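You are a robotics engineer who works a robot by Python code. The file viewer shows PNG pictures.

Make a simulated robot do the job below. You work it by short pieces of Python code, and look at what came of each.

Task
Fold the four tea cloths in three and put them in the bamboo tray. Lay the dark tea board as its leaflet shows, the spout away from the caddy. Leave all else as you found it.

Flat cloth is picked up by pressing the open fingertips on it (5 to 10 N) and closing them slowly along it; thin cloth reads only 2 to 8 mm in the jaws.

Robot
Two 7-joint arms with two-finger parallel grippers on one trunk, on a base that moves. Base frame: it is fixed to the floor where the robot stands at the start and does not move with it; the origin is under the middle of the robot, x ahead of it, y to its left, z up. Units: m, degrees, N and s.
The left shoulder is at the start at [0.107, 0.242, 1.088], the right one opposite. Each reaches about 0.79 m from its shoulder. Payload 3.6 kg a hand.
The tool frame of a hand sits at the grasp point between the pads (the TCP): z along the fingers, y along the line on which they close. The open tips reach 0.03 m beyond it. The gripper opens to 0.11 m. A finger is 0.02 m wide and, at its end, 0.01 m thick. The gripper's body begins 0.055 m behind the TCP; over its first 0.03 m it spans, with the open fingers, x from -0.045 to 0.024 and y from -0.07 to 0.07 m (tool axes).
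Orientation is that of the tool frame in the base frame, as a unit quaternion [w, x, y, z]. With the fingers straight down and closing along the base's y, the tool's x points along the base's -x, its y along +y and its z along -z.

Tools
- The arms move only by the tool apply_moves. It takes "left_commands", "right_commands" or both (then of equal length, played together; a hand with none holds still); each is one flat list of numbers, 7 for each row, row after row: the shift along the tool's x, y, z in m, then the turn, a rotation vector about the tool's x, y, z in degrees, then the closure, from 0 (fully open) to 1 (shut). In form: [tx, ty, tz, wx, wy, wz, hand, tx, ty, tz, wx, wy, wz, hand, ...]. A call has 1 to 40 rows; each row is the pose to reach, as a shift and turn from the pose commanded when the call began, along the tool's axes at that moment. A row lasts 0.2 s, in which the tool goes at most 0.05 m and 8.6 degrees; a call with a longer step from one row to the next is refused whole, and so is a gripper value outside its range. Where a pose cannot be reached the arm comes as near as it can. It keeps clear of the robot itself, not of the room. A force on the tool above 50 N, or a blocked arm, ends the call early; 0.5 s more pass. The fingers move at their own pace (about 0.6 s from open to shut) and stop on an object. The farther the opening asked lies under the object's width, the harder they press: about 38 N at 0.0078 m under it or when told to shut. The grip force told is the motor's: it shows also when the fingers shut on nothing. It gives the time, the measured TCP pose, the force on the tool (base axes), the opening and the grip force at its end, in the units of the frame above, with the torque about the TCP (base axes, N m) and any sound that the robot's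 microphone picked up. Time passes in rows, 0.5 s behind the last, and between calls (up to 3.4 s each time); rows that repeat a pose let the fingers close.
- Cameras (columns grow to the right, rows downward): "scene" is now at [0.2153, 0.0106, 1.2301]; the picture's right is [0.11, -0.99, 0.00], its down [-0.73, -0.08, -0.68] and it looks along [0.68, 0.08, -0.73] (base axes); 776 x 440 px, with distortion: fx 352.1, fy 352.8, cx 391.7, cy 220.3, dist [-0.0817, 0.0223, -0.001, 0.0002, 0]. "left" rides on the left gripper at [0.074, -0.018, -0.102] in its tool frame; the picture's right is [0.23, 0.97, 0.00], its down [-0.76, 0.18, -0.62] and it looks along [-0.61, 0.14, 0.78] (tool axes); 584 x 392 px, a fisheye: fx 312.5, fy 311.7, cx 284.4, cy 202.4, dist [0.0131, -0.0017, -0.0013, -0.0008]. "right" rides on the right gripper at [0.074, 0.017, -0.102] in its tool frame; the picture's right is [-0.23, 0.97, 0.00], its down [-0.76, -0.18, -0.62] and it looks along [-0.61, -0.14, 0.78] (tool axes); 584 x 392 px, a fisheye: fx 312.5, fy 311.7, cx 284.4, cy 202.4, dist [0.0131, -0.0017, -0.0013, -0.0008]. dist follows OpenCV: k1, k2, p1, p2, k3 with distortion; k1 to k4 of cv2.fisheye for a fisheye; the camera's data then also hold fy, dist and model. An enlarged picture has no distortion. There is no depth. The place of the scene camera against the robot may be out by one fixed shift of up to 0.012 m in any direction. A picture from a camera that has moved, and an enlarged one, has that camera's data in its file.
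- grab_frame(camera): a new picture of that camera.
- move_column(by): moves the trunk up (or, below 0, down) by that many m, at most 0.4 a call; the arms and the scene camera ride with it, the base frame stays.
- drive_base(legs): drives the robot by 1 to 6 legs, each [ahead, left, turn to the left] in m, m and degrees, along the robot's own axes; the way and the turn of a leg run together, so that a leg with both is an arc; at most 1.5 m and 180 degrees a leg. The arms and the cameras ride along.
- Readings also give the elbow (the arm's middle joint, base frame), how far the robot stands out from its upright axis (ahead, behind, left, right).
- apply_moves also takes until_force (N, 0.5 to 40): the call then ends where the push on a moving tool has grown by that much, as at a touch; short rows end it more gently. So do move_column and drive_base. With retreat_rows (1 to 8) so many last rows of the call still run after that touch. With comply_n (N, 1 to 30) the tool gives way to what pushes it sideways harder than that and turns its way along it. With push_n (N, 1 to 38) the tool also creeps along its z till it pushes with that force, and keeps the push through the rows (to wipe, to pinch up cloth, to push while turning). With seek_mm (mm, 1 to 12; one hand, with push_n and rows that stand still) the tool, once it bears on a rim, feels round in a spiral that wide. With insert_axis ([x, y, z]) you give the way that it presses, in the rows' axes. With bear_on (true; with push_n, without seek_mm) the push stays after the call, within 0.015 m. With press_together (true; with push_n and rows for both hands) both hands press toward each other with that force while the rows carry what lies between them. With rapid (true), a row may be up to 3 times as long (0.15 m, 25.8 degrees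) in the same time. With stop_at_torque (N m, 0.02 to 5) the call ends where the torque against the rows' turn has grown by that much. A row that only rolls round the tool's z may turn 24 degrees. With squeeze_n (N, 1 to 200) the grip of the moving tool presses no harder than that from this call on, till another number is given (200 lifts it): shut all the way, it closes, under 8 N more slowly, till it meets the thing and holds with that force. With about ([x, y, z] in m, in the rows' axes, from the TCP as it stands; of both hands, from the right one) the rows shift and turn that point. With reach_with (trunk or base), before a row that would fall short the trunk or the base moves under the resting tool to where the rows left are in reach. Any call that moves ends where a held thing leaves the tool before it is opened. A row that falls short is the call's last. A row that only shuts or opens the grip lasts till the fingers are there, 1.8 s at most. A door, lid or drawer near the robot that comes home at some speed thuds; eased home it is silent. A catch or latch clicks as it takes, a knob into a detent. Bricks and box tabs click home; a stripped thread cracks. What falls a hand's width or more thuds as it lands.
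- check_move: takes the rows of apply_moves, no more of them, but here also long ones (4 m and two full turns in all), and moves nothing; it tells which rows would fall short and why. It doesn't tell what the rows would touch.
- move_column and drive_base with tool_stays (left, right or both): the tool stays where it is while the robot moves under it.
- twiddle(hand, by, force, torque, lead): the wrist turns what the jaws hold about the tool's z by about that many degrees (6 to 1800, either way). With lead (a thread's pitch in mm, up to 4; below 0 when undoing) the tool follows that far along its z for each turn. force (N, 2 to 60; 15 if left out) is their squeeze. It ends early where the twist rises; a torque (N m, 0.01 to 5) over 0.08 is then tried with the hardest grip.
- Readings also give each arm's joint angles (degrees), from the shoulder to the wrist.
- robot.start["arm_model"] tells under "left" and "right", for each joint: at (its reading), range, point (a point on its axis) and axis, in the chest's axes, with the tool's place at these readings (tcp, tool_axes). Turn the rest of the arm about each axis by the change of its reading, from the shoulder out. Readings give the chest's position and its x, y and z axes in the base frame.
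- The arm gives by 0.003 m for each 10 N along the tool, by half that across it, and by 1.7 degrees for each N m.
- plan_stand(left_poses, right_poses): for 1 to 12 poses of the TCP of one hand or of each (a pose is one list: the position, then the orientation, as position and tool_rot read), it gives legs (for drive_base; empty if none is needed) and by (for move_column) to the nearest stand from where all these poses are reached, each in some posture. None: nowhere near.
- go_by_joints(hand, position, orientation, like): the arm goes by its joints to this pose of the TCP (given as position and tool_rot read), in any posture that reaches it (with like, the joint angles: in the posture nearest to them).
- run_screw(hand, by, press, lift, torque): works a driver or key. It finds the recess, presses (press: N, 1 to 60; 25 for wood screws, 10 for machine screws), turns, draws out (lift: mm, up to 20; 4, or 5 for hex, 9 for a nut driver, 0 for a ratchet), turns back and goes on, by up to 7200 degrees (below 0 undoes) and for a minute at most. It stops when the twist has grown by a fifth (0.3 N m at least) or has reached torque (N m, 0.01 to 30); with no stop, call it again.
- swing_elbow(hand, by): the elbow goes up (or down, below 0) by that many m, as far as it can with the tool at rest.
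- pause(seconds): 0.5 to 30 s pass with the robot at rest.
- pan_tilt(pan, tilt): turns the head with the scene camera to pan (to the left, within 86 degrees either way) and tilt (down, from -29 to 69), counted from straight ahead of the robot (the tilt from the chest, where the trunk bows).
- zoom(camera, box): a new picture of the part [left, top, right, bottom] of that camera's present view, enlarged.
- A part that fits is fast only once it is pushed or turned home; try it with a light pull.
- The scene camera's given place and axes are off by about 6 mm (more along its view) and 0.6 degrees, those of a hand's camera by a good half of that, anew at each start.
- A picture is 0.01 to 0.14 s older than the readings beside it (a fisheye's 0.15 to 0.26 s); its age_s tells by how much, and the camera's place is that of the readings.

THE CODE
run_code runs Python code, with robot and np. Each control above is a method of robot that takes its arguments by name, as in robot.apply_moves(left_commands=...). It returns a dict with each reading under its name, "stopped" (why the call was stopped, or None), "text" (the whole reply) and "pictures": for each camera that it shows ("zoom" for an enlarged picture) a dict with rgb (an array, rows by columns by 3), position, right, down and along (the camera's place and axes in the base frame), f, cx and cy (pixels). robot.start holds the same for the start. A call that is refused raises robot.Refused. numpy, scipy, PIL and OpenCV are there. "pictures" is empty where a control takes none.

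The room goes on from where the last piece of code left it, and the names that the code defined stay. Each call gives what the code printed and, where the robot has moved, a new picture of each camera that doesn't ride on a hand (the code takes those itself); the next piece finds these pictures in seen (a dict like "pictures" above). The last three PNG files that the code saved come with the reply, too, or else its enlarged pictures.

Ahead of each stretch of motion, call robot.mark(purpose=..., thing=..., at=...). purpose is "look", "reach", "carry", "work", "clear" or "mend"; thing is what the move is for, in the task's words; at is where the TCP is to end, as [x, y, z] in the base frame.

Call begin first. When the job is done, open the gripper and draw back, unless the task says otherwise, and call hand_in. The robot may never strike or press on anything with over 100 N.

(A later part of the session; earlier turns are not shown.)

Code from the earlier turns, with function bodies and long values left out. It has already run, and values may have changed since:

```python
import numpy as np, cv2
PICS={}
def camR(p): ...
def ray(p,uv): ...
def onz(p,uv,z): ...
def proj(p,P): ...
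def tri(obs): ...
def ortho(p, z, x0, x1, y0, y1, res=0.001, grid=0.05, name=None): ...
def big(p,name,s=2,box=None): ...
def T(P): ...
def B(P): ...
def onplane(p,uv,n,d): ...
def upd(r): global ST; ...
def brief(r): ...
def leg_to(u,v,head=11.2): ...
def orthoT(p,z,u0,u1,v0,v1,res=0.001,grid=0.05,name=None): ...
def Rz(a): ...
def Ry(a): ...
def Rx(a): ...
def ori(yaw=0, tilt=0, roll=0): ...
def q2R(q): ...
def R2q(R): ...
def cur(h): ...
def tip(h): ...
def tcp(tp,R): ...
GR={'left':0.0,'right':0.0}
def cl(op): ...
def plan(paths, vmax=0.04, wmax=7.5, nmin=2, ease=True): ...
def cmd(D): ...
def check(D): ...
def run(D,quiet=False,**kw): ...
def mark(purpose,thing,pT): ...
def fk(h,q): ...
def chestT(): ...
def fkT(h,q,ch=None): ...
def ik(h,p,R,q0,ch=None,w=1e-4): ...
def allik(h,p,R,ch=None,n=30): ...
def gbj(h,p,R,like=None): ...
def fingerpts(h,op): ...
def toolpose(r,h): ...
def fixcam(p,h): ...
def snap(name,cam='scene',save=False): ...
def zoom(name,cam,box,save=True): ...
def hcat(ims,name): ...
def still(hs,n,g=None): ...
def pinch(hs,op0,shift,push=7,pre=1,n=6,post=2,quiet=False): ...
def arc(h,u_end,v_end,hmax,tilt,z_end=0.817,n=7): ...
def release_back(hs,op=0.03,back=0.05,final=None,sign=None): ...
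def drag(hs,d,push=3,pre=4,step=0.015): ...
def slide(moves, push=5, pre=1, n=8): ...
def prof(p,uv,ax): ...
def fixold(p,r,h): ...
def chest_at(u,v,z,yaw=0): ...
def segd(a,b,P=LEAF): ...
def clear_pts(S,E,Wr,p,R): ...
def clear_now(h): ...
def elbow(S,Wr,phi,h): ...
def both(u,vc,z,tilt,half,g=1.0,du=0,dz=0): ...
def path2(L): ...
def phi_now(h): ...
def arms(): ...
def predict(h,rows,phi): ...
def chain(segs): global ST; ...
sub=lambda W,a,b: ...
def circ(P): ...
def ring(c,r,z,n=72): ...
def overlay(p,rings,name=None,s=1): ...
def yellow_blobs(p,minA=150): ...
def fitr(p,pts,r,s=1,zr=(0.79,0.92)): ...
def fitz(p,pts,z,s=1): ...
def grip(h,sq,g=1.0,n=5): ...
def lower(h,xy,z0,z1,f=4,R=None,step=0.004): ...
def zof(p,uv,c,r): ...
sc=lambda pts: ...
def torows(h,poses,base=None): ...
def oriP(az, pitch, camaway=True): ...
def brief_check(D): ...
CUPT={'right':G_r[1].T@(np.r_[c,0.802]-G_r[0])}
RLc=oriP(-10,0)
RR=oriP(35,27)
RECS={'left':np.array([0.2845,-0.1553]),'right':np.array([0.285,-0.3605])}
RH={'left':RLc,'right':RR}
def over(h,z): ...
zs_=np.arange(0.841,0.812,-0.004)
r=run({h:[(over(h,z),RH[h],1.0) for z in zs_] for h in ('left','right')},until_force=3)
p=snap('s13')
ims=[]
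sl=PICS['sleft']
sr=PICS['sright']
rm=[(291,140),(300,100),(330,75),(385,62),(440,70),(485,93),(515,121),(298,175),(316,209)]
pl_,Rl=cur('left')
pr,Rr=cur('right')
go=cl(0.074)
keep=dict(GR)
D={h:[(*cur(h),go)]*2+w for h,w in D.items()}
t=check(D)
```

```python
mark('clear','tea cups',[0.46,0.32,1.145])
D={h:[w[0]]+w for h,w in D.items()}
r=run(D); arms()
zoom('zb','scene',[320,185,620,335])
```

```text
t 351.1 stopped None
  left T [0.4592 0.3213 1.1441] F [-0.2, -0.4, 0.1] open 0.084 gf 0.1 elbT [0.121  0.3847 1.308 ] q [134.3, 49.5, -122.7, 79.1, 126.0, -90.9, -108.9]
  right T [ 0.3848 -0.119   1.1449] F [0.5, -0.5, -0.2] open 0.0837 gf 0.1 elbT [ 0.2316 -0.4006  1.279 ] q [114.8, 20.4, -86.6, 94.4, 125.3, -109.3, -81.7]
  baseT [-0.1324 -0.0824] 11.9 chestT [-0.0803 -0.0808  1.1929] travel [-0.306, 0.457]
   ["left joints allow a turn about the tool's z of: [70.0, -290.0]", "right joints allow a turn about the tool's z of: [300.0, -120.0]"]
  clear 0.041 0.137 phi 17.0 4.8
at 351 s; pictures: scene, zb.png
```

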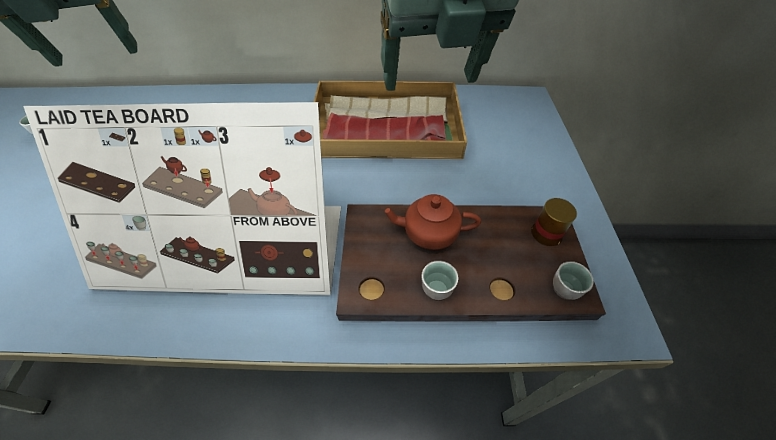

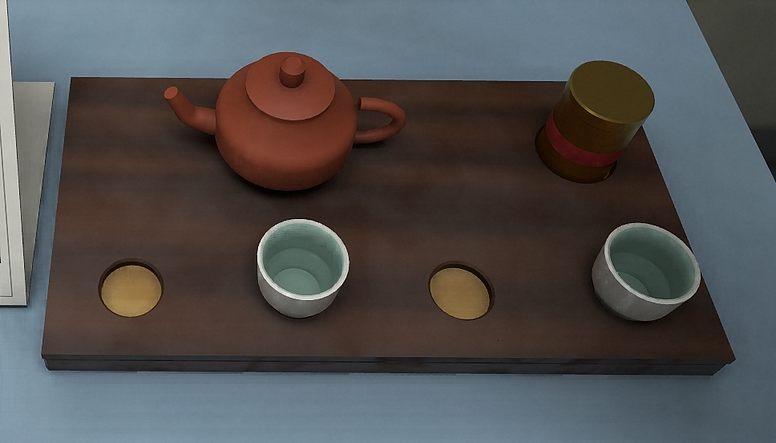

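```python
mark('reach','tea cups',[0.66,0.77,1.145])
r=robot.drive_base(legs=[leg_to(0.055,0.375)]); brief(r); arms()
snap('l14','left'); snap('r14','right'); snap('s14'); hcat([PICS['l14']['rgb'],PICS['r14']['rgb']],'h2')
```

```text
t 354.7 stopped None
  left T [0.6576 0.7585 1.144 ] F [-0.2, -0.4, -0.3] open 0.084 gf 0.1 elbT [0.3207 0.8263 1.3078] q [134.3, 49.5, -122.7, 79.2, 126.0, -90.9, -108.8]
  right T [0.5765 0.3197 1.1448] F [0.6, -0.4, -0.4] open 0.0837 gf 0.0 elbT [0.4187 0.0404 1.279 ] q [114.8, 20.4, -86.6, 94.4, 125.3, -109.3, -81.7]
  baseT [0.0615 0.3666] 11.0 chestT [0.1119 0.3653 1.1931] travel [-0.306, 0.457]
  clear 0.31 0.131 phi 17.0 4.8
at 355 s; pictures: scene, h2.png
```

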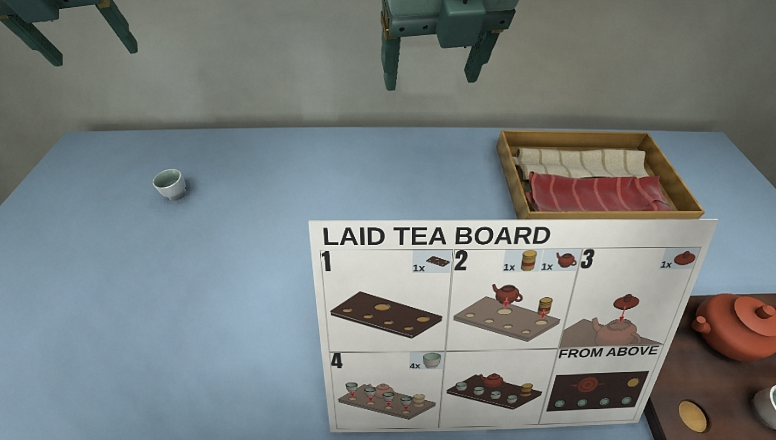

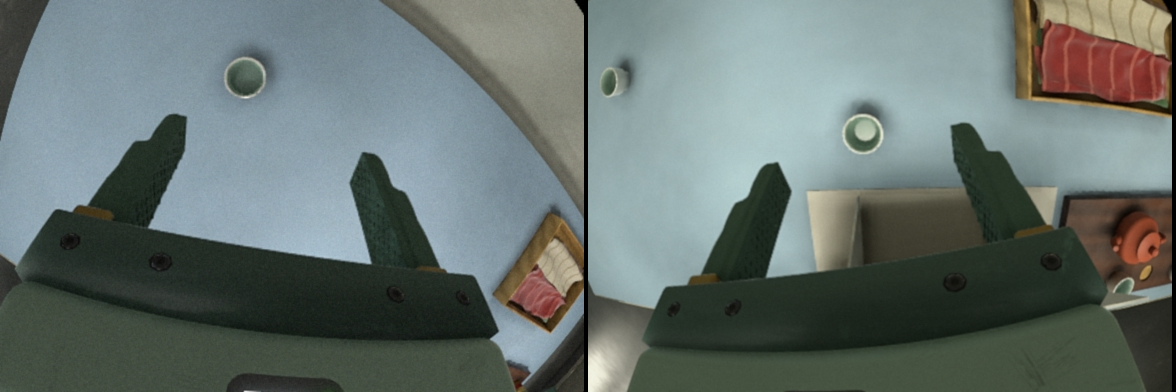

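```python
a=zoom('c4','left',[205,37,285,117],False); b=zoom('c3','right',[235,92,315,172],False); hcat([a['rgb'],b['rgb']],'h2')
print('stand back edge',T(onz(PICS['r14'],[(219,191),(468,187),(271,195)],0.805)))
```

```text
stand back edge [[0.4633 0.4468 0.805 ]
 [0.4722 0.035  0.805 ]
 [0.4564 0.363  0.805 ]]
at 355 s; pictures: h2.png
```

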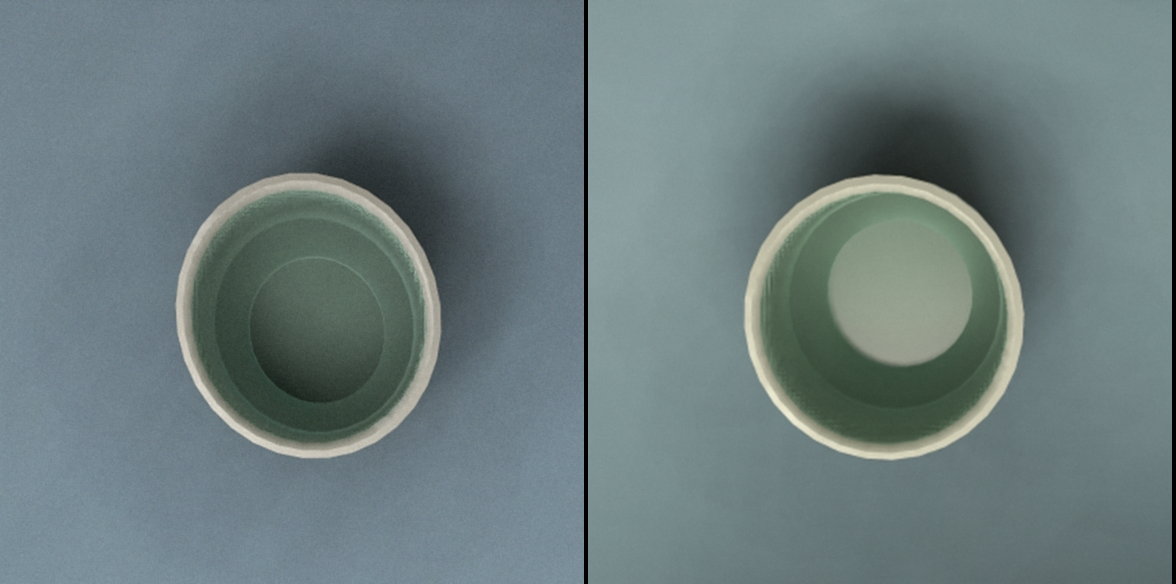

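```python
p4=[(176,310),(195,236),(245,187),(305,172),(370,192),(420,243),(441,315),(425,390),(380,441),(315,459),(248,439),(195,385)]
p3=[(156,315),(175,243),(225,193),(293,174),(365,194),(416,245),(436,315),(418,389),(368,441),(300,460),(230,441),(177,390)]
c4,r4,e=fitz(PICS['c4'],p4,0.848); print(c4,r4,e); c3,r3,e=fitz(PICS['c3'],p3,0.848); print(c3,r3,e)
R3=oriP(10,0); R4=oriP(20,20)
g3=np.r_[c3,0.846]; g4=np.r_[c4,0.838]-R4[:,2]*0.0075
for ph in (5,15,25,35,45): print(ph,predict('right',[(g3+[0,0,0.06],R3,0),(g3,R3,0)],ph))
D=plan({'left':[(g4+[-0.018,-0.008,0.16],R4,cl(0.085)),(g4+[-0.012,-0.004,0.06],R4,cl(0.085)),(g4,R4,cl(0.08))],'right':[(g3+[0.012,0,0.16],oriP(11,6),cl(0.085)),(g3+[0,0,0.06],R3,cl(0.085)),(g3,R3,cl(0.08))]})
print(check(D)); print(predict('right',D['right'],30))
```

```text
[0.7    0.8081] 0.027398670120327883 0.00016038016605212854
[0.5582 0.3491] 0.02727896592991595 9.20875045633332e-05
5 [0.048, 0.011]
15 [0.063, 0.027]
25 [0.065, 0.038]
35 [0.065, 0.044]
45 [0.065, 0.048]
every row is in reach
[0.126, 0.103, 0.082, 0.066, 0.059, 0.061, 0.064, 0.065, 0.047, 0.041]
at 355 s; pictures: scene
```

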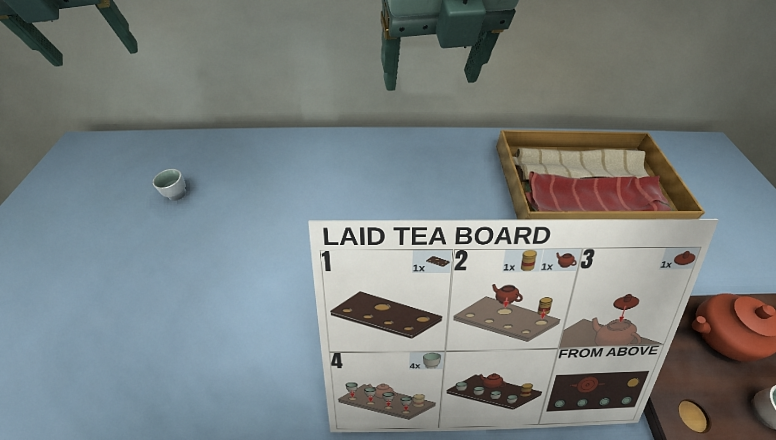

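```python
mark('reach','tea cups',g3)
r=robot.swing_elbow(hand='right',by=0.08); brief(r); arms()
D=plan({'left':[(g4+[-0.018,-0.008,0.16],R4,cl(0.085)),(g4+[-0.012,-0.004,0.06],R4,cl(0.085))],'right':[(g3+[0.012,0,0.16],oriP(11,6),cl(0.085)),(g3+[0,0,0.06],R3,cl(0.085))]})
t=check(D); print(t,predict('right',D['right'],phi_now('right')))
if t.startswith('every'):
    r=run(D); arms()
    ims=[]
    for h,c in (('left',c4),('right',c3)):
        p=snap('tmp',h); x=proj(p,B(np.array([np.r_[c,0.848]])))[0]
        ims.append(zoom('k'+h,h,[x[0]-70,x[1]-70,x[0]+70,x[1]+70],False)['rgb'])
    hcat(ims,'h2')
```

```text
t 355.9 stopped None
  left T [0.6575 0.758  1.1443] F [-0.2, -0.4, -0.2] open 0.084 gf 0.1 elbT [0.3207 0.8263 1.3078] q [134.4, 49.5, -122.7, 79.2, 126.1, -91.0, -108.8]
  right T [0.5761 0.3194 1.1447] F [0.8, -0.8, -0.3] open 0.0837 gf 0.1 elbT [0.3865 0.0519 1.3551] q [132.7, 18.0, -109.6, 94.4, 131.1, -85.3, -94.7]
  baseT [0.0616 0.3666] 11.0 chestT [0.1118 0.3646 1.1922] travel [-0.306, 0.457]
  clear 0.309 0.131 phi 17.0 28.8
every row is in reach [0.125, 0.102, 0.08, 0.064, 0.059, 0.064, 0.065, 0.065]
t 357.9 stopped None
  left T [0.6854 0.8037 0.9052] F [-0.3, -0.5, -0.6] open 0.084 gf 0.1 elbT [0.3591 0.821  1.196 ] q [102.8, 48.1, -121.6, 66.4, 106.4, -58.5, -122.3]
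  right T [0.5586 0.3498 0.9056] F [0.4, -0.2, 0.1] open 0.0837 gf 0.1 elbT [0.441  0.1115 1.2139] q [104.5, 6.5, -117.7, 81.0, 122.9, -76.3, -98.4]
  baseT [0.0615 0.3666] 11.0 chestT [0.1112 0.3653 1.1946] travel [-0.306, 0.457]
   ["left joints allow a turn about the tool's z of: [50.0, -300.0]", "right joints allow a turn about the tool's z of: [290.0, -80.0]"]
  clear 0.307 0.065 phi 25.9 25.4
at 358 s; pictures: scene, h2.png
```

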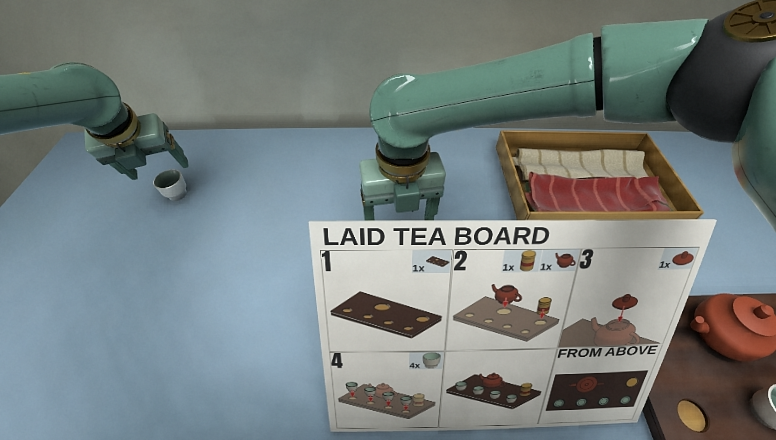

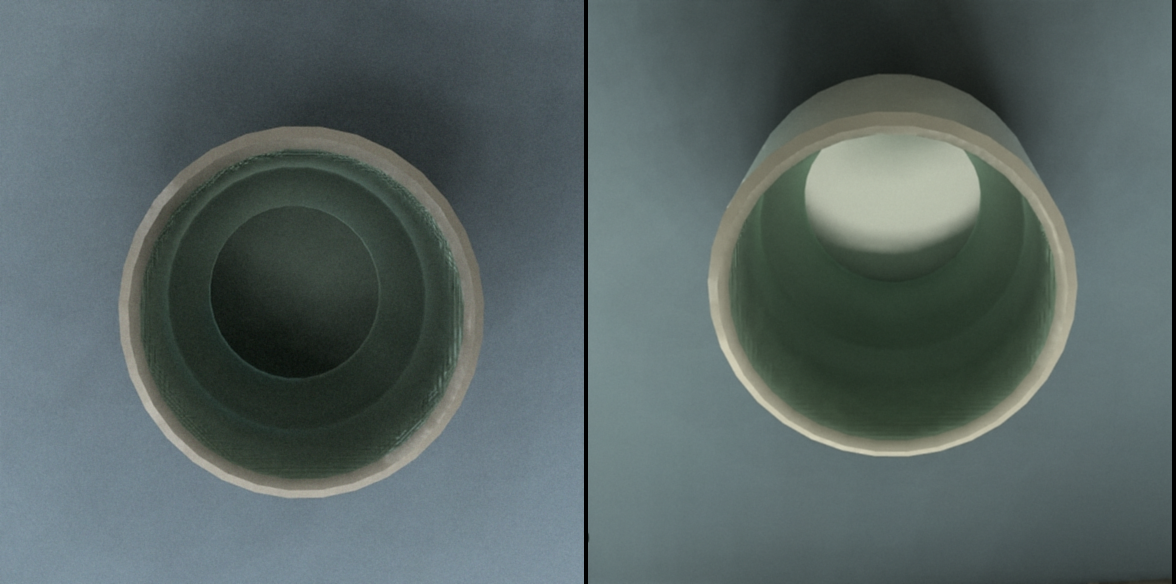

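```python
p4=[(119,312),(141,222),(205,152),(301,126),(395,151),(460,220),(484,312),(461,403),(395,472),(301,499),(208,473),(142,403)]
p3=[(120,285),(141,205),(208,138),(305,111),(400,137),(467,205),(490,285),(467,365),(400,432),(305,457),(210,432),(143,366)]
c4,r4,e=fitz(PICS['kleft'],p4,0.848); print(c4,r4,e); c3,r3,e=fitz(PICS['kright'],p3,0.848); print(c3,r3,e)
g3=np.r_[c3,0.846]-R3[:,1]*0.001; g4=np.r_[c4,0.838]-R4[:,2]*0.0075-R4[:,1]*0.002
D=plan({'left':[(g4+[-0.004,-0.001,0.025],R4,cl(0.08)),(g4,R4,cl(0.074))],'right':[(g3+[0,0,0.025],R3,cl(0.08)),(g3,R3,cl(0.074))]},vmax=0.02)
D={h:w+[(w[-1][0],w[-1][1],1.0)]*4 for h,w in D.items()}
t=check(D); print(t,predict('right',D['right'],phi_now('right')-3))
if t.startswith('every') and np.linalg.norm(c4-[0.7,0.808])<0.008 and np.linalg.norm(c3-[0.558,0.349])<0.008:
    r=run(D,squeeze_n=12); arms(); G_l=cur('left'); G_r=cur('right')
    a=zoom('cl_','left',[185,100,365,260],False); b=zoom('cr_','right',[185,100,365,260],False); hcat([a['rgb'],b['rgb']],'h3')
```

```text
[0.6994 0.8073] 0.026930416274774646 0.00015009982934467356
[0.5602 0.3476] 0.026439924929525363 0.00017494340288337282
every row is in reach [0.066, 0.058, 0.048, 0.039, 0.036, 0.036, 0.036, 0.036, 0.036]
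t 361.6 stopped None
  left T [0.6966 0.8088 0.8448] F [-0.2, -0.4, -0.7] open 0.054 gf 9.3 elbT [0.3763 0.7989 1.154 ] q [92.9, 42.8, -119.1, 55.0, 106.3, -51.8, -128.3]
  right T [0.56   0.3483 0.8465] F [0.5, -0.1, 0.0] open 0.0535 gf 10.9 elbT [0.4421 0.1224 1.175 ] q [98.0, 4.5, -120.4, 76.0, 117.6, -71.2, -101.1]
  baseT [0.0616 0.3666] 11.0 chestT [0.1119 0.3652 1.1935] travel [-0.306, 0.457]
   ["left joints allow a turn about the tool's z of: [40.0, -310.0]", "right joints allow a turn about the tool's z of: [290.0, -80.0]"]
  clear 0.288 0.039 phi 28.3 25.2
at 362 s; pictures: scene, h3.png
```

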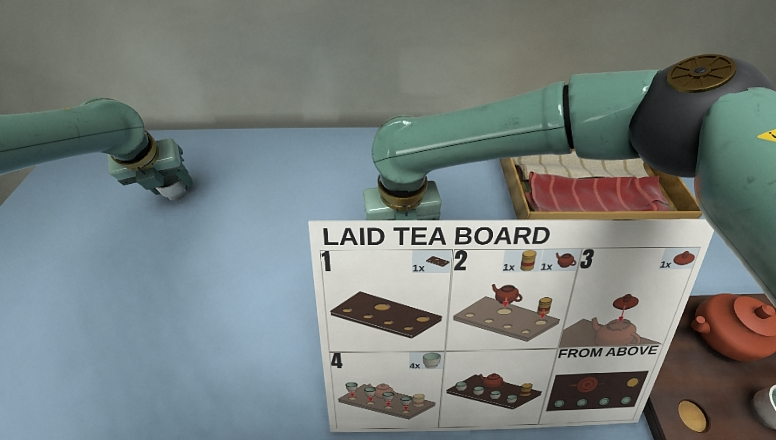

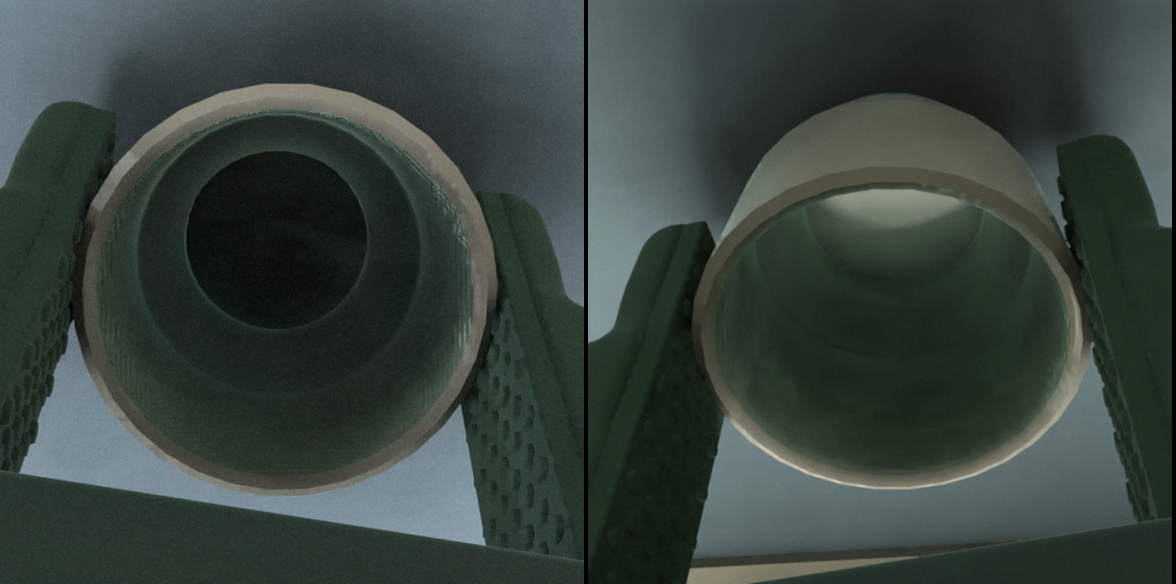

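```python
p4=[(75,290),(98,190),(170,113),(280,83),(395,112),(470,190),(497,290),(470,390),(395,466),(285,496),(175,467),(100,390)]
p3=[(104,325),(125,248),(195,190),(305,166),(410,190),(480,250),(503,325),(478,410),(405,468),(305,490),(205,468),(130,410)]
for h,nm,pts,G in (('left','cl_',p4,G_l),('right','cr_',p3,G_r)):
    c,z,e=fitr(PICS[nm],pts,0.0269); print(h,c,z,e); c,rr,e=fitz(PICS[nm],pts,0.8475); CUPT[h]=G[1].T@(np.r_[c,0.802]-G[0])
print(CUPT)
pl_,_=cur('left'); pr,_=cur('right'); RL4=oriP(-3,20)
Pl=np.array([0.47,0.42,1.152]); Pr=np.array([0.478,0.195,1.155])
D=plan({'left':[(pl_+[-0.01,-0.005,0.06],R4,1.0),(np.array([0.60,0.68,1.07]),oriP(12,20),1.0),(np.array([0.53,0.55,1.145]),oriP(4,20),1.0),(Pl,RL4,1.0)],
        'right':[(pr+[0.002,0,0.06],R3,1.0),(np.array([0.565,0.30,1.07]),R3,1.0),(np.array([0.535,0.24,1.148]),R3,1.0),(Pr,R3,1.0)]},vmax=0.042)
print(len(D['left']),predict('left',D['left'],20),predict('right',D['right'],20)); t=check(D); print(t)
if t.startswith('every'):
    mark('carry','tea cups',Pl)
    r=run(D); arms()
    snap('l15','left'); snap('r15','right'); hcat([PICS['l15']['rgb'],PICS['r15']['rgb']],'h2')
```

```text
left [0.6998 0.8082] 0.8488 0.0003
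right [0.5598 0.3476] 0.8463 0.0004
{'right': array([0.0006, 0.0009, 0.0445]), 'left': array([-0.0124,  0.002 ,  0.041 ])}
16 [0.293, 0.303, 0.312, 0.299, 0.268, 0.237, 0.207, 0.182, 0.162, 0.145, 0.133, 0.12, 0.09, 0.066, 0.056, 0.053] [0.042, 0.064, 0.07, 0.063, 0.061, 0.067, 0.079, 0.093, 0.096, 0.093, 0.091, 0.085, 0.076, 0.066, 0.056, 0.053]
every row is in reach
t 363.6 stopped stopped in row 6 (left hand): the held thing left the tool; the commanded pose is now the measured one
  left T [0.6329 0.7325 1.0221] F [0.3, -0.4, -0.1] open 0.0392 gf 0.1 elbT [0.3188 0.8482 1.259 ] q [123.3, 55.3, -123.6, 94.4, 107.8, -75.8, -104.7]
  right T [0.5638 0.3218 1.0219] F [0.6, -0.4, -0.6] open 0.0535 gf 10.4 elbT [0.4245 0.0792 1.288 ] q [118.8, 12.6, -114.6, 86.4, 137.4, -86.4, -99.1]
  baseT [0.0616 0.3667] 11.0 chestT [0.1116 0.3647 1.1924] travel [-0.306, 0.457]
   ["left joints allow a turn about the tool's z of: [70.0, -280.0]", "right joints allow a turn about the tool's z of: [290.0, -120.0]", 'heard: thud', 'stopped in row 6 (left hand): the held thing left the tool; the commanded pose is now the measured one']
  clear 0.241 0.065 phi 18.7 27.9
at 364 s; pictures: scene, h2.png
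```

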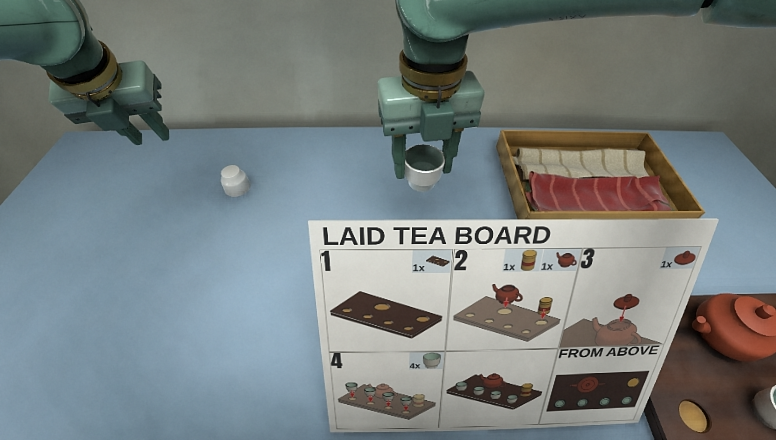

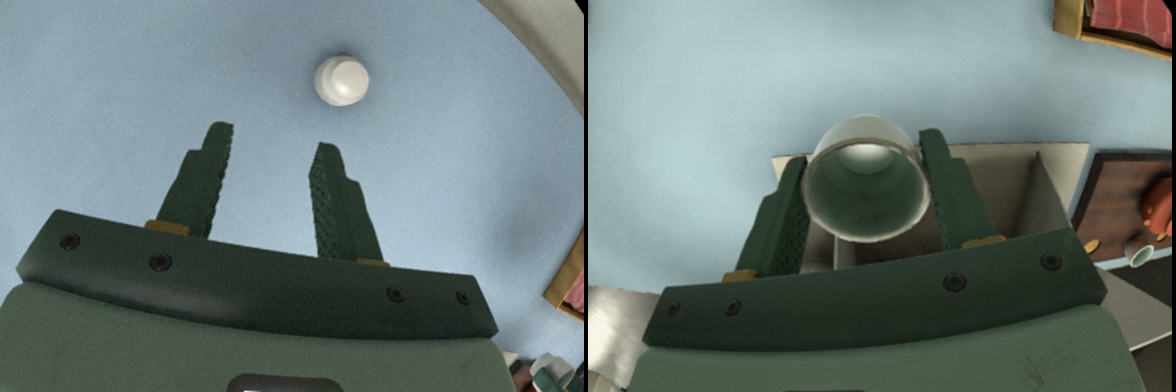

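```python
print(r['text'][-700:])
a=zoom('d1','left',[300,40,384,124],False); b=zoom('d2','scene',[195,155,275,205],False); hcat([a['rgb'],b['rgb']],'h2')
b=zoom('cr2','right',[185,100,365,260],False); hcat([PICS['cr_']['rgb'],b['rgb']],'h3')
```

```text
[0.06, 0.08, -0.01]
right_opening: 0.0535
right_finger_force: 10.4
right_joint angles: [118.8, 12.6, -114.6, 86.4, 137.4, -86.4, -99.1]
right_elbow: [0.401, 0.1601, 1.288]
left joints allow a turn about the tool's z of: [70.0, -280.0]
right joints allow a turn about the tool's z of: [290.0, -120.0]
trunk travel left (down, up): [-0.306, 0.457]
robot x, y, heading: [-0.0108, 0.3717, 11.0]
stands out: [0.62, 0.31, 0.56, 0.36]
chest position: [0.0386, 0.3794, 1.1924]
chest axes: [[0.9717, 0.1881, -0.1426], [-0.19, 0.9818, 0.0001], [0.14, 0.027, 0.9898]]
head pan, tilt: [0.0, 52.0]
heard: thud
stopped in row 6 (left hand): the held thing left the tool; the commanded pose is now the measured one
at 366 s; pictures: h2.png, h3.png
```

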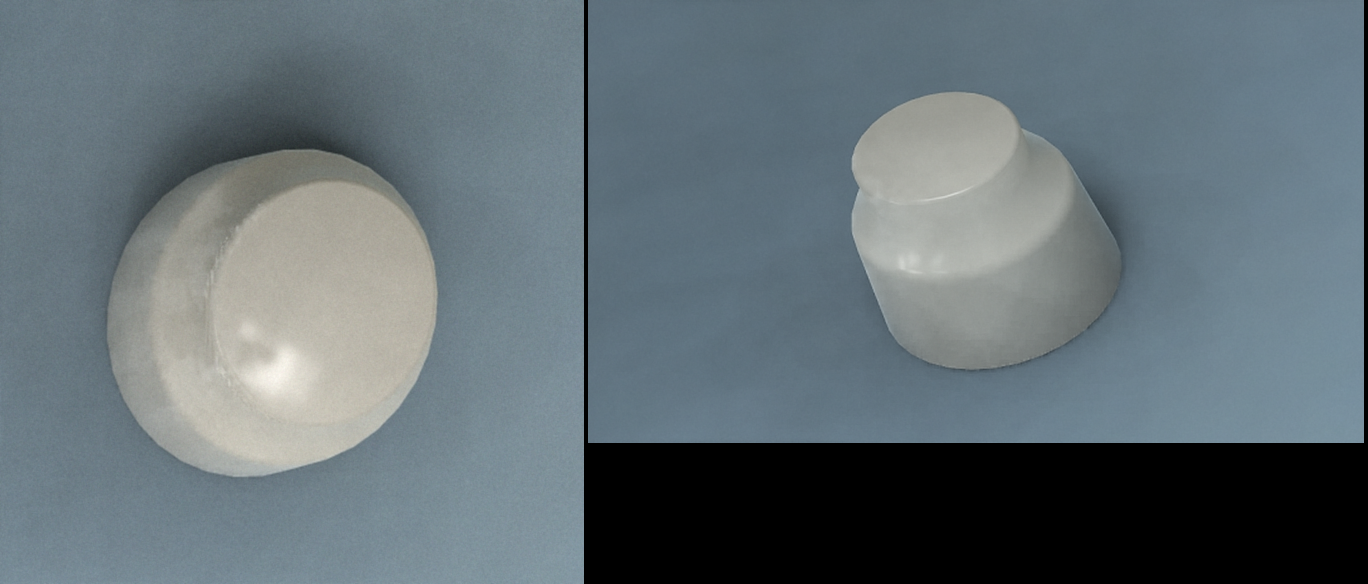

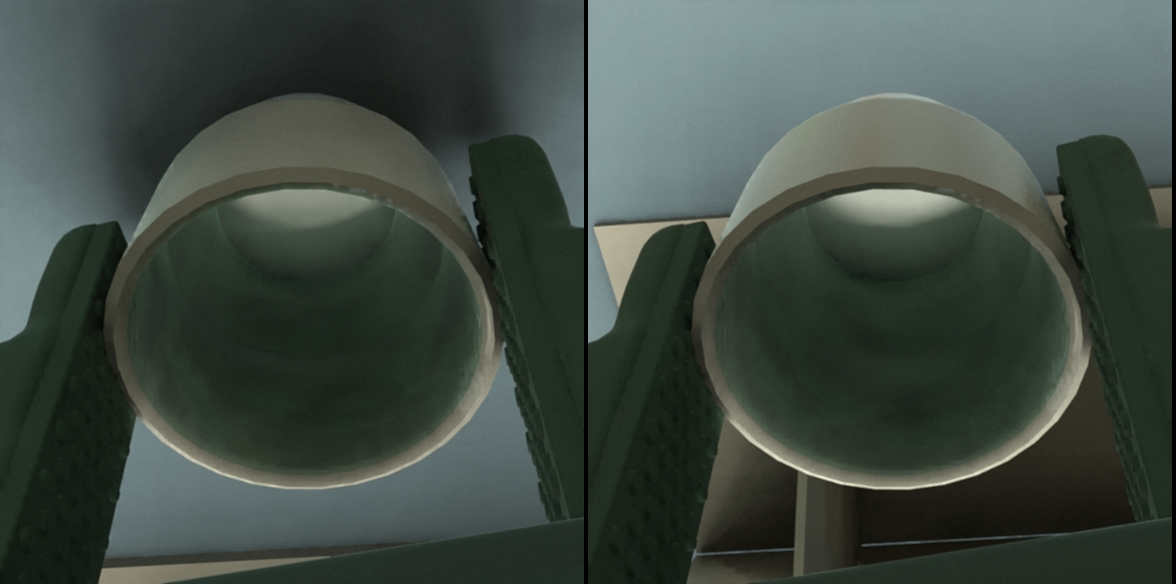

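```python
ft=[(211,305),(225,240),(268,195),(330,181),(392,200),(428,245),(437,300),(422,360),(380,408),(320,424),(260,408),(224,362)]
print('foot',fitz(PICS['d1'],ft,0.848),fitr(PICS['d1'],ft,0.018))
rm=[(190,170),(145,205),(117,260),(107,325),(122,400),(165,455),(240,477),(290,470)]
print('rim',fitz(PICS['d1'],rm,0.802))
fs=[(264,163),(280,125),(320,100),(368,92),(410,102),(432,130),(420,165),(380,192),(325,203),(280,193)]
print('foot scene',fitz(PICS['d2'],fs,0.848))
sh=[(264,222),(275,255),(310,275),(370,277),(430,255),(470,222),(488,185),(478,152)]
for z in (0.826,0.829,0.832): print('shoulder',z,fitz(PICS['d2'],sh,z))
print({h:[(j['at'],j['range']) for j in robot.start['arm_model'][h]['joints']] if 'joints' in robot.start['arm_model'][h] else list(robot.start['arm_model'][h].keys()) for h in ('left','right')})
```

```text
foot (array([0.7192, 0.6831]), np.float64(0.018446554117277733), 0.000636646543503424) (array([0.7179, 0.6847]), 0.8551, 0.0006)
rim (array([0.72 , 0.683]), np.float64(0.028129754704264584), 0.0005580628445008944)
foot scene (array([0.7184, 0.6799]), np.float64(0.018181234728229644), 0.0005891756972009193)
shoulder 0.826 (array([0.7237, 0.683 ]), np.float64(0.02501913748781943), 0.00030836737353885646)
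shoulder 0.829 (array([0.7207, 0.6811]), np.float64(0.024868812207486043), 0.0003065145753688159)
shoulder 0.832 (array([0.7177, 0.6792]), np.float64(0.02471848692714281), 0.0003046617771786525)
{'left': ['at', 'range', 'point', 'axis', 'slides', 'tcp', 'tool_axes'], 'right': ['at', 'range', 'point', 'axis', 'slides', 'tcp', 'tool_axes']}
at 366 s; pictures: none, as the robot has not moved
```

```python
print(robot.start['arm_model']['left']['range'],robot.start['arm_model']['right']['range'])
C4=np.array([0.719,0.683]); Rg=oriP(0,13); gg=tcp([C4[0]+0.001,C4[1],0.813],Rg)
print(check(plan({'left':[(gg+[0,0,0.06],Rg,0.3),(gg,Rg,0.3)]})))
dS=np.array([0.194,0.449,0]); Hc=np.array([0.28,-0.10,1.08])+dS
for psi,yr in ((-90,180),(90,180),(0,270),(-45,225)):
    RLh=Rx(-90)@Rz(psi)@Rg; RRh=ori(yr,0,90)
    D=plan({'left':[(np.array([0.55,0.6,1.1]),Rg,1),(Hc+[0,0.1,0],Rx(-45)@Rz(psi/2)@Rg,1),(Hc+[0,0.02,0],RLh,1),(Hc+[0,0.02,0],RLh,1)],
            'right':[(np.array([0.48,0.2,1.0]),R3,1),(Hc+[0,-0.16,-0.03],ori((yr+190)/2,0,45),1),(Hc+[0,-0.1,0],RRh,1),(Hc+[0,-0.02,0],RRh,1)]})
    print(psi,yr,len(D['left']),check(D))
```

```text
[[-66.0, 170.0], [-23.0, 147.0], [-147.0, 147.0], [2.0, 144.0], [-164.0, 164.0], [-164.0, 164.0], [-172.0, 172.0]] [[-66.0, 170.0], [-23.0, 147.0], [-147.0, 147.0], [2.0, 144.0], [-164.0, 164.0], [-164.0, 164.0], [-172.0, 172.0]]
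every row is in reach
-90 180 25 left hand would fall short: row 20, 21, 22, 23, 24, 25 (row 20: the arm would meet the robot's body; short by 0.007 m and 6.0 degrees; another posture of the arm reaches the last pose; with reach_with the robot looks for a place from which the rows are in reach)
90 180 25 every row is in reach
0 270 24 right hand would fall short: row 23, 24 (row 23: the arm would meet the robot's body; short by 0.026 m and 0.0 degrees; another posture of the arm reaches the last pose; with reach_with the robot looks for a place from which the rows are in reach)
-45 225 22 every row is in reach
at 366 s; pictures: scene
```

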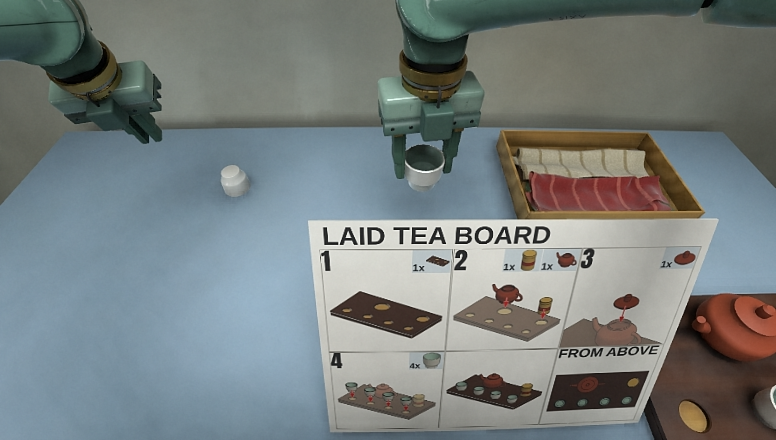

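```python
Rg=oriP(5,13); gg=tcp([C4[0]+0.002,C4[1],0.813],Rg)-Rg[:,1]*0.002
GR['left']=cl(0.03)
pre=gg+[-0.008,0,0.06]
mark('mend','tea cup',gg)
D=plan({'left':[(np.array([0.68,0.70,0.955]),oriP(9,15),cl(0.075)),(pre,Rg,cl(0.082))]},vmax=0.032)
t=check(D); print(t)
if t.startswith('every'):
    r=run(D); arms()
    p=snap('tmp','left'); x=proj(p,B(np.array([np.r_[C4,0.83]])))[0]
    zoom('d3','left',[x[0]-65,x[1]-65,x[0]+65,x[1]+65])
```

```text
every row is in reach
t 367.6 stopped None
  left T [0.7062 0.6852 0.9017] F [0.2, -0.4, 0.2] open 0.0812 gf 0.0 elbT [0.4036 0.762  1.186 ] q [100.0, 34.8, -116.8, 61.0, 115.6, -67.2, -130.0]
  right T [0.564  0.3222 1.0216] F [0.7, -0.1, -0.6] open 0.0535 gf 10.9 elbT [0.4246 0.08   1.2881] q [118.6, 12.6, -114.7, 86.4, 137.3, -86.3, -99.1]
  baseT [0.0615 0.3666] 11.0 chestT [0.1115 0.3648 1.1929] travel [-0.306, 0.457]
   ["left joints allow a turn about the tool's z of: [40.0, -310.0]"]
  clear 0.259 0.065 phi 23.5 27.9
at 368 s; pictures: scene, d3.png
```

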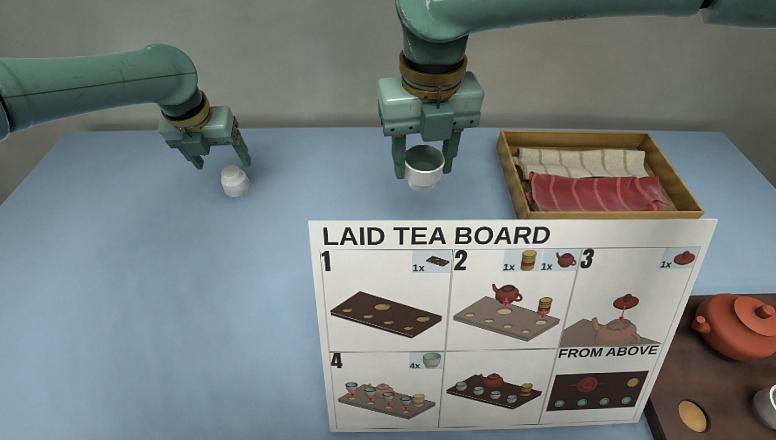

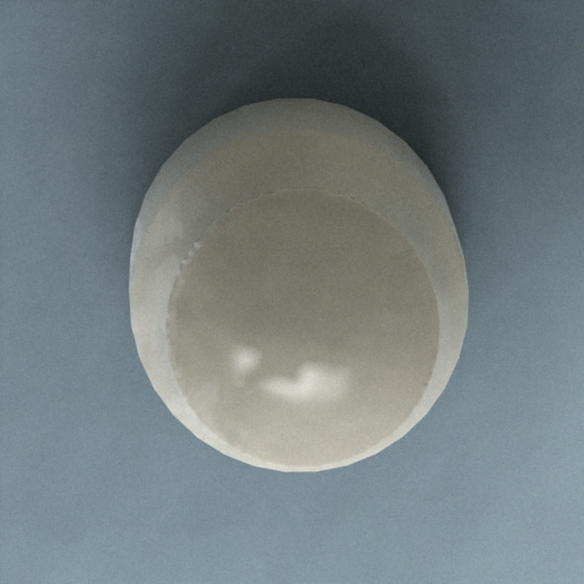

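```python
ft=[(168,325),(185,258),(233,207),(303,188),(372,207),(421,258),(440,328),(421,398),(372,448),(303,467),(235,448),(186,398)]
cf,rr,e=fitz(PICS['d3'],ft,0.848); print(cf,rr,e)
rm=[(135,235),(160,170),(215,120),(295,98),(370,118),(425,165),(455,228)]
cr_,rr,e=fitz(PICS['d3'],rm,0.802); print(cr_,rr,e)
C4=(cf+cr_)/2
gg=tcp([C4[0]+0.0015,C4[1],0.8115],Rg)-Rg[:,1]*0.002; print(gg)
D=plan({'left':[(gg+[-0.003,0,0.025],Rg,cl(0.08)),(gg,Rg,cl(0.072))]},vmax=0.02)
D['left']+=[(gg,Rg,1.0)]*5; D['right']=[(*cur('right'),1.0)]*len(D['left'])
if np.linalg.norm(C4-[0.719,0.683])<0.006:
    r=run(D,squeeze_n=22); arms(); G_l=cur('left')
    a=zoom('cl_','left',[185,80,365,260],False); b=zoom('d4','scene',[195,145,275,205],False); hcat([a['rgb'],b['rgb']],'h3')
```

```text
[0.7204 0.6832] 0.018247018148101726 0.00021875258876558057
[0.7202 0.6831] 0.0271637986683348 0.00012443052977464605
[0.7149 0.6846 0.8407]
t 370.9 stopped None
  left T [0.715  0.6836 0.841 ] F [-0.1, -0.4, 0.1] open 0.0515 gf 21.9 elbT [0.4123 0.7381 1.1419] q [90.7, 29.9, -113.5, 49.9, 113.5, -62.2, -136.1]
  right T [0.5638 0.3223 1.0217] F [0.7, -0.1, -0.7] open 0.0532 gf 21.7 elbT [0.4246 0.08   1.2881] q [118.7, 12.6, -114.7, 86.4, 137.4, -86.4, -99.1]
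  baseT [0.0616 0.3666] 11.0 chestT [0.1118 0.3648 1.1928] travel [-0.306, 0.457]
   ["left joints allow a turn about the tool's z of: [30.0, -320.0]", "right joints allow a turn about the tool's z of: [290.0, -120.0]"]
  clear 0.24 0.065 phi 22.7 27.9
at 371 s; pictures: scene, h3.png
```

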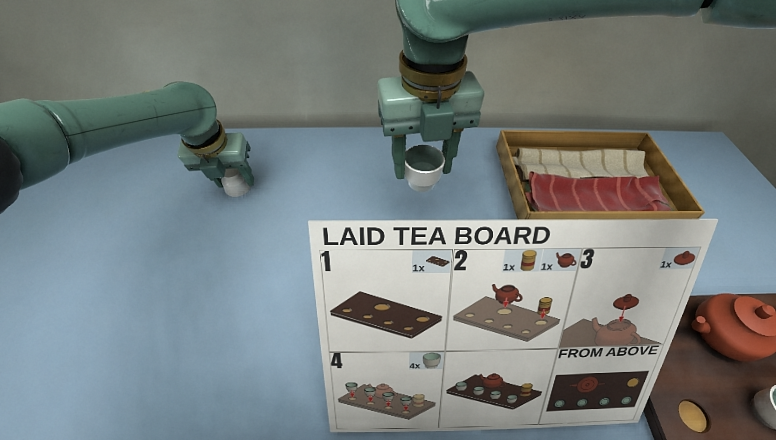

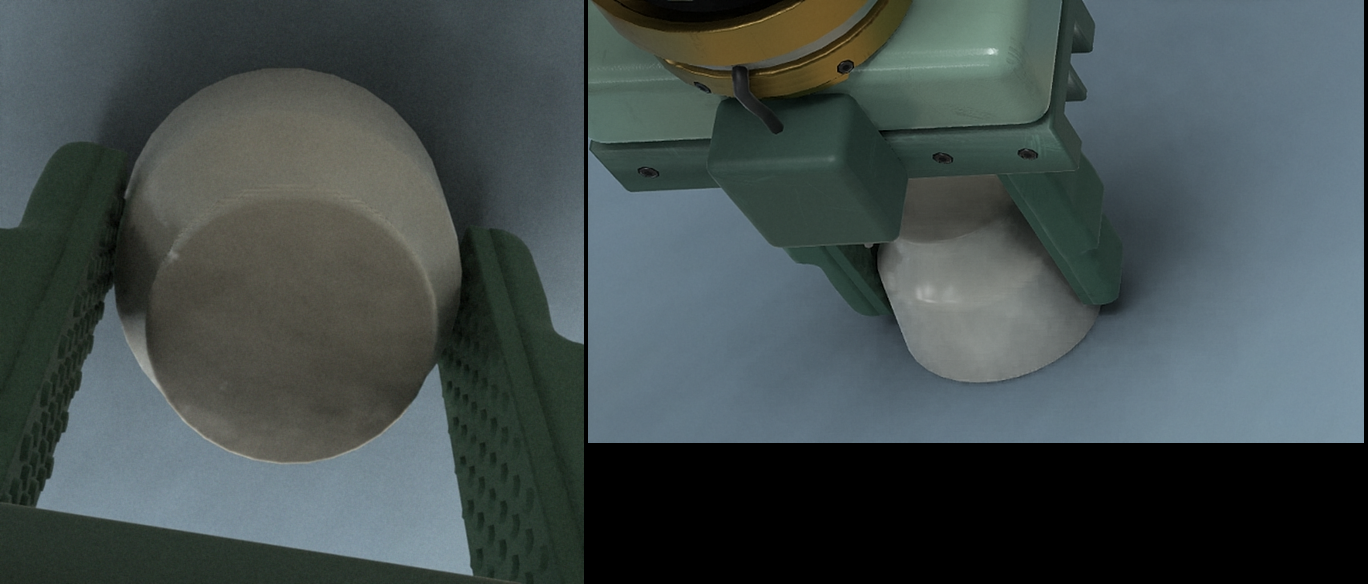

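```python
ft=[(147,328),(165,262),(218,214),(290,197),(365,214),(418,262),(437,330),(418,398),(362,446),(290,463),(220,446),(166,396)]
cf,rr,e=fitz(PICS['cl_'],ft,0.848); print(cf,rr,e)
MOUTH=G_l[1].T@(np.r_[cf,0.802]-G_l[0]); AX=G_l[1].T@np.array([0,0,-1.]); print(MOUTH,AX)
pl_,_=cur('left')
mark('carry','tea cups',[0.47,0.44,1.152])
r=run(plan({'left':[(pl_+[-0.004,0,0.04],Rg,1.0)]},vmax=0.02))
b=zoom('cl2','left',[185,80,365,260],False); hcat([PICS['cl_']['rgb'],b['rgb']],'h3')
```

```text
[0.7202 0.6821] 0.017953943745522616 0.0002577949618722056
[-0.0039  0.0019  0.0391] [-0.2266 -0.0024  0.974 ]
t 372.1 stopped None
  left T [0.7107 0.6843 0.881 ] F [-0.3, -0.2, -0.9] open 0.0515 gf 22.2 elbT [0.4075 0.7551 1.1721] q [97.3, 33.3, -116.3, 57.8, 115.0, -65.1, -131.9]
  right T [0.5638 0.3222 1.0216] F [0.6, -0.1, -0.6] open 0.0532 gf 22.1 elbT [0.4244 0.0789 1.2871] q [118.9, 12.6, -114.6, 86.5, 137.6, -86.5, -99.0]
  baseT [0.0616 0.3666] 11.0 chestT [0.1123 0.365  1.1919] travel [-0.306, 0.457]
   ["left joints allow a turn about the tool's z of: [40.0, -310.0]"]
at 372 s; pictures: scene, h3.png
```

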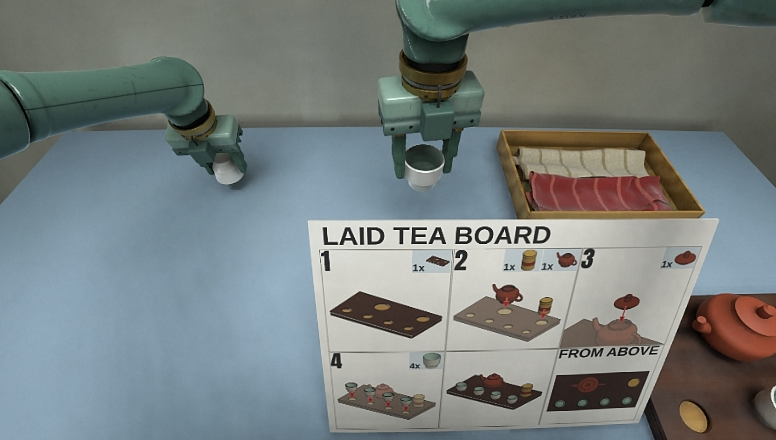

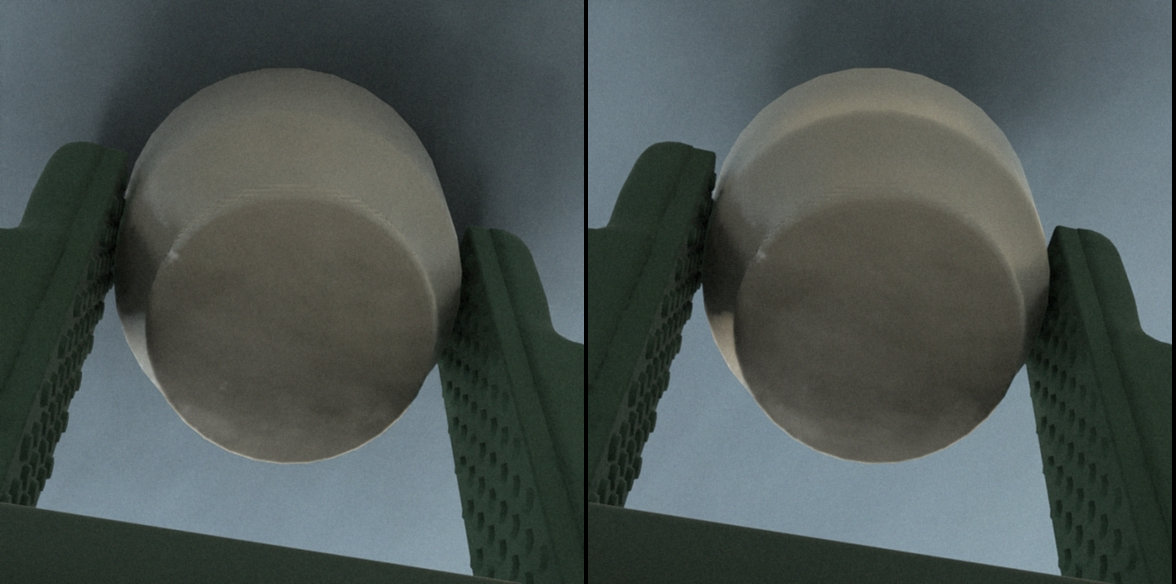

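```python
pl_,_=cur('left'); pr,_=cur('right'); RL4=oriP(-10,13)
Pl=np.array([0.485,0.45,1.15]); Pr=np.array([0.478,0.195,1.155])
D=plan({'left':[(np.array([0.62,0.62,1.06]),oriP(0,13),1.0),(np.array([0.55,0.54,1.138]),oriP(-5,13),1.0),(Pl,RL4,1.0)],
        'right':[(np.array([0.56,0.29,1.10]),R3,1.0),(np.array([0.53,0.24,1.148]),R3,1.0),(Pr,R3,1.0)]},vmax=0.032)
print(len(D['left']),min(predict('left',D['left'],20)),min(predict('right',D['right'],20))); t=check(D); print(t)
if t.startswith('every'):
    r=run(D); arms()
    a=zoom('cl2','left',[185,80,365,260],False); b=zoom('cr2','right',[185,100,365,260],False); hcat([a['rgb'],b['rgb']],'h3')
```

```text
16 0.057 0.053
every row is in reach
t 375.7 stopped None
  left T [0.4852 0.4493 1.1495] F [-0.1, 0.1, -0.4] open 0.0515 gf 21.9 elbT [0.3476 0.7252 1.383 ] q [142.1, 27.5, -111.6, 114.4, 138.6, -85.4, -86.6]
  right T [0.4776 0.1942 1.155 ] F [0.8, 0.2, -0.8] open 0.0532 gf 21.6 elbT [ 0.3281 -0.0528  1.3582] q [141.0, 38.8, -113.3, 111.3, 153.8, -102.0, -94.5]
  baseT [0.0616 0.3667] 11.0 chestT [0.1117 0.365  1.1927] travel [-0.306, 0.457]
   ["left joints allow a turn about the tool's z of: [140.0, -290.0]", "right joints allow a turn about the tool's z of: [290.0, -110.0]"]
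  clear 0.056 0.053 phi 31.3 23.2
at 376 s; pictures: scene, h3.png
```

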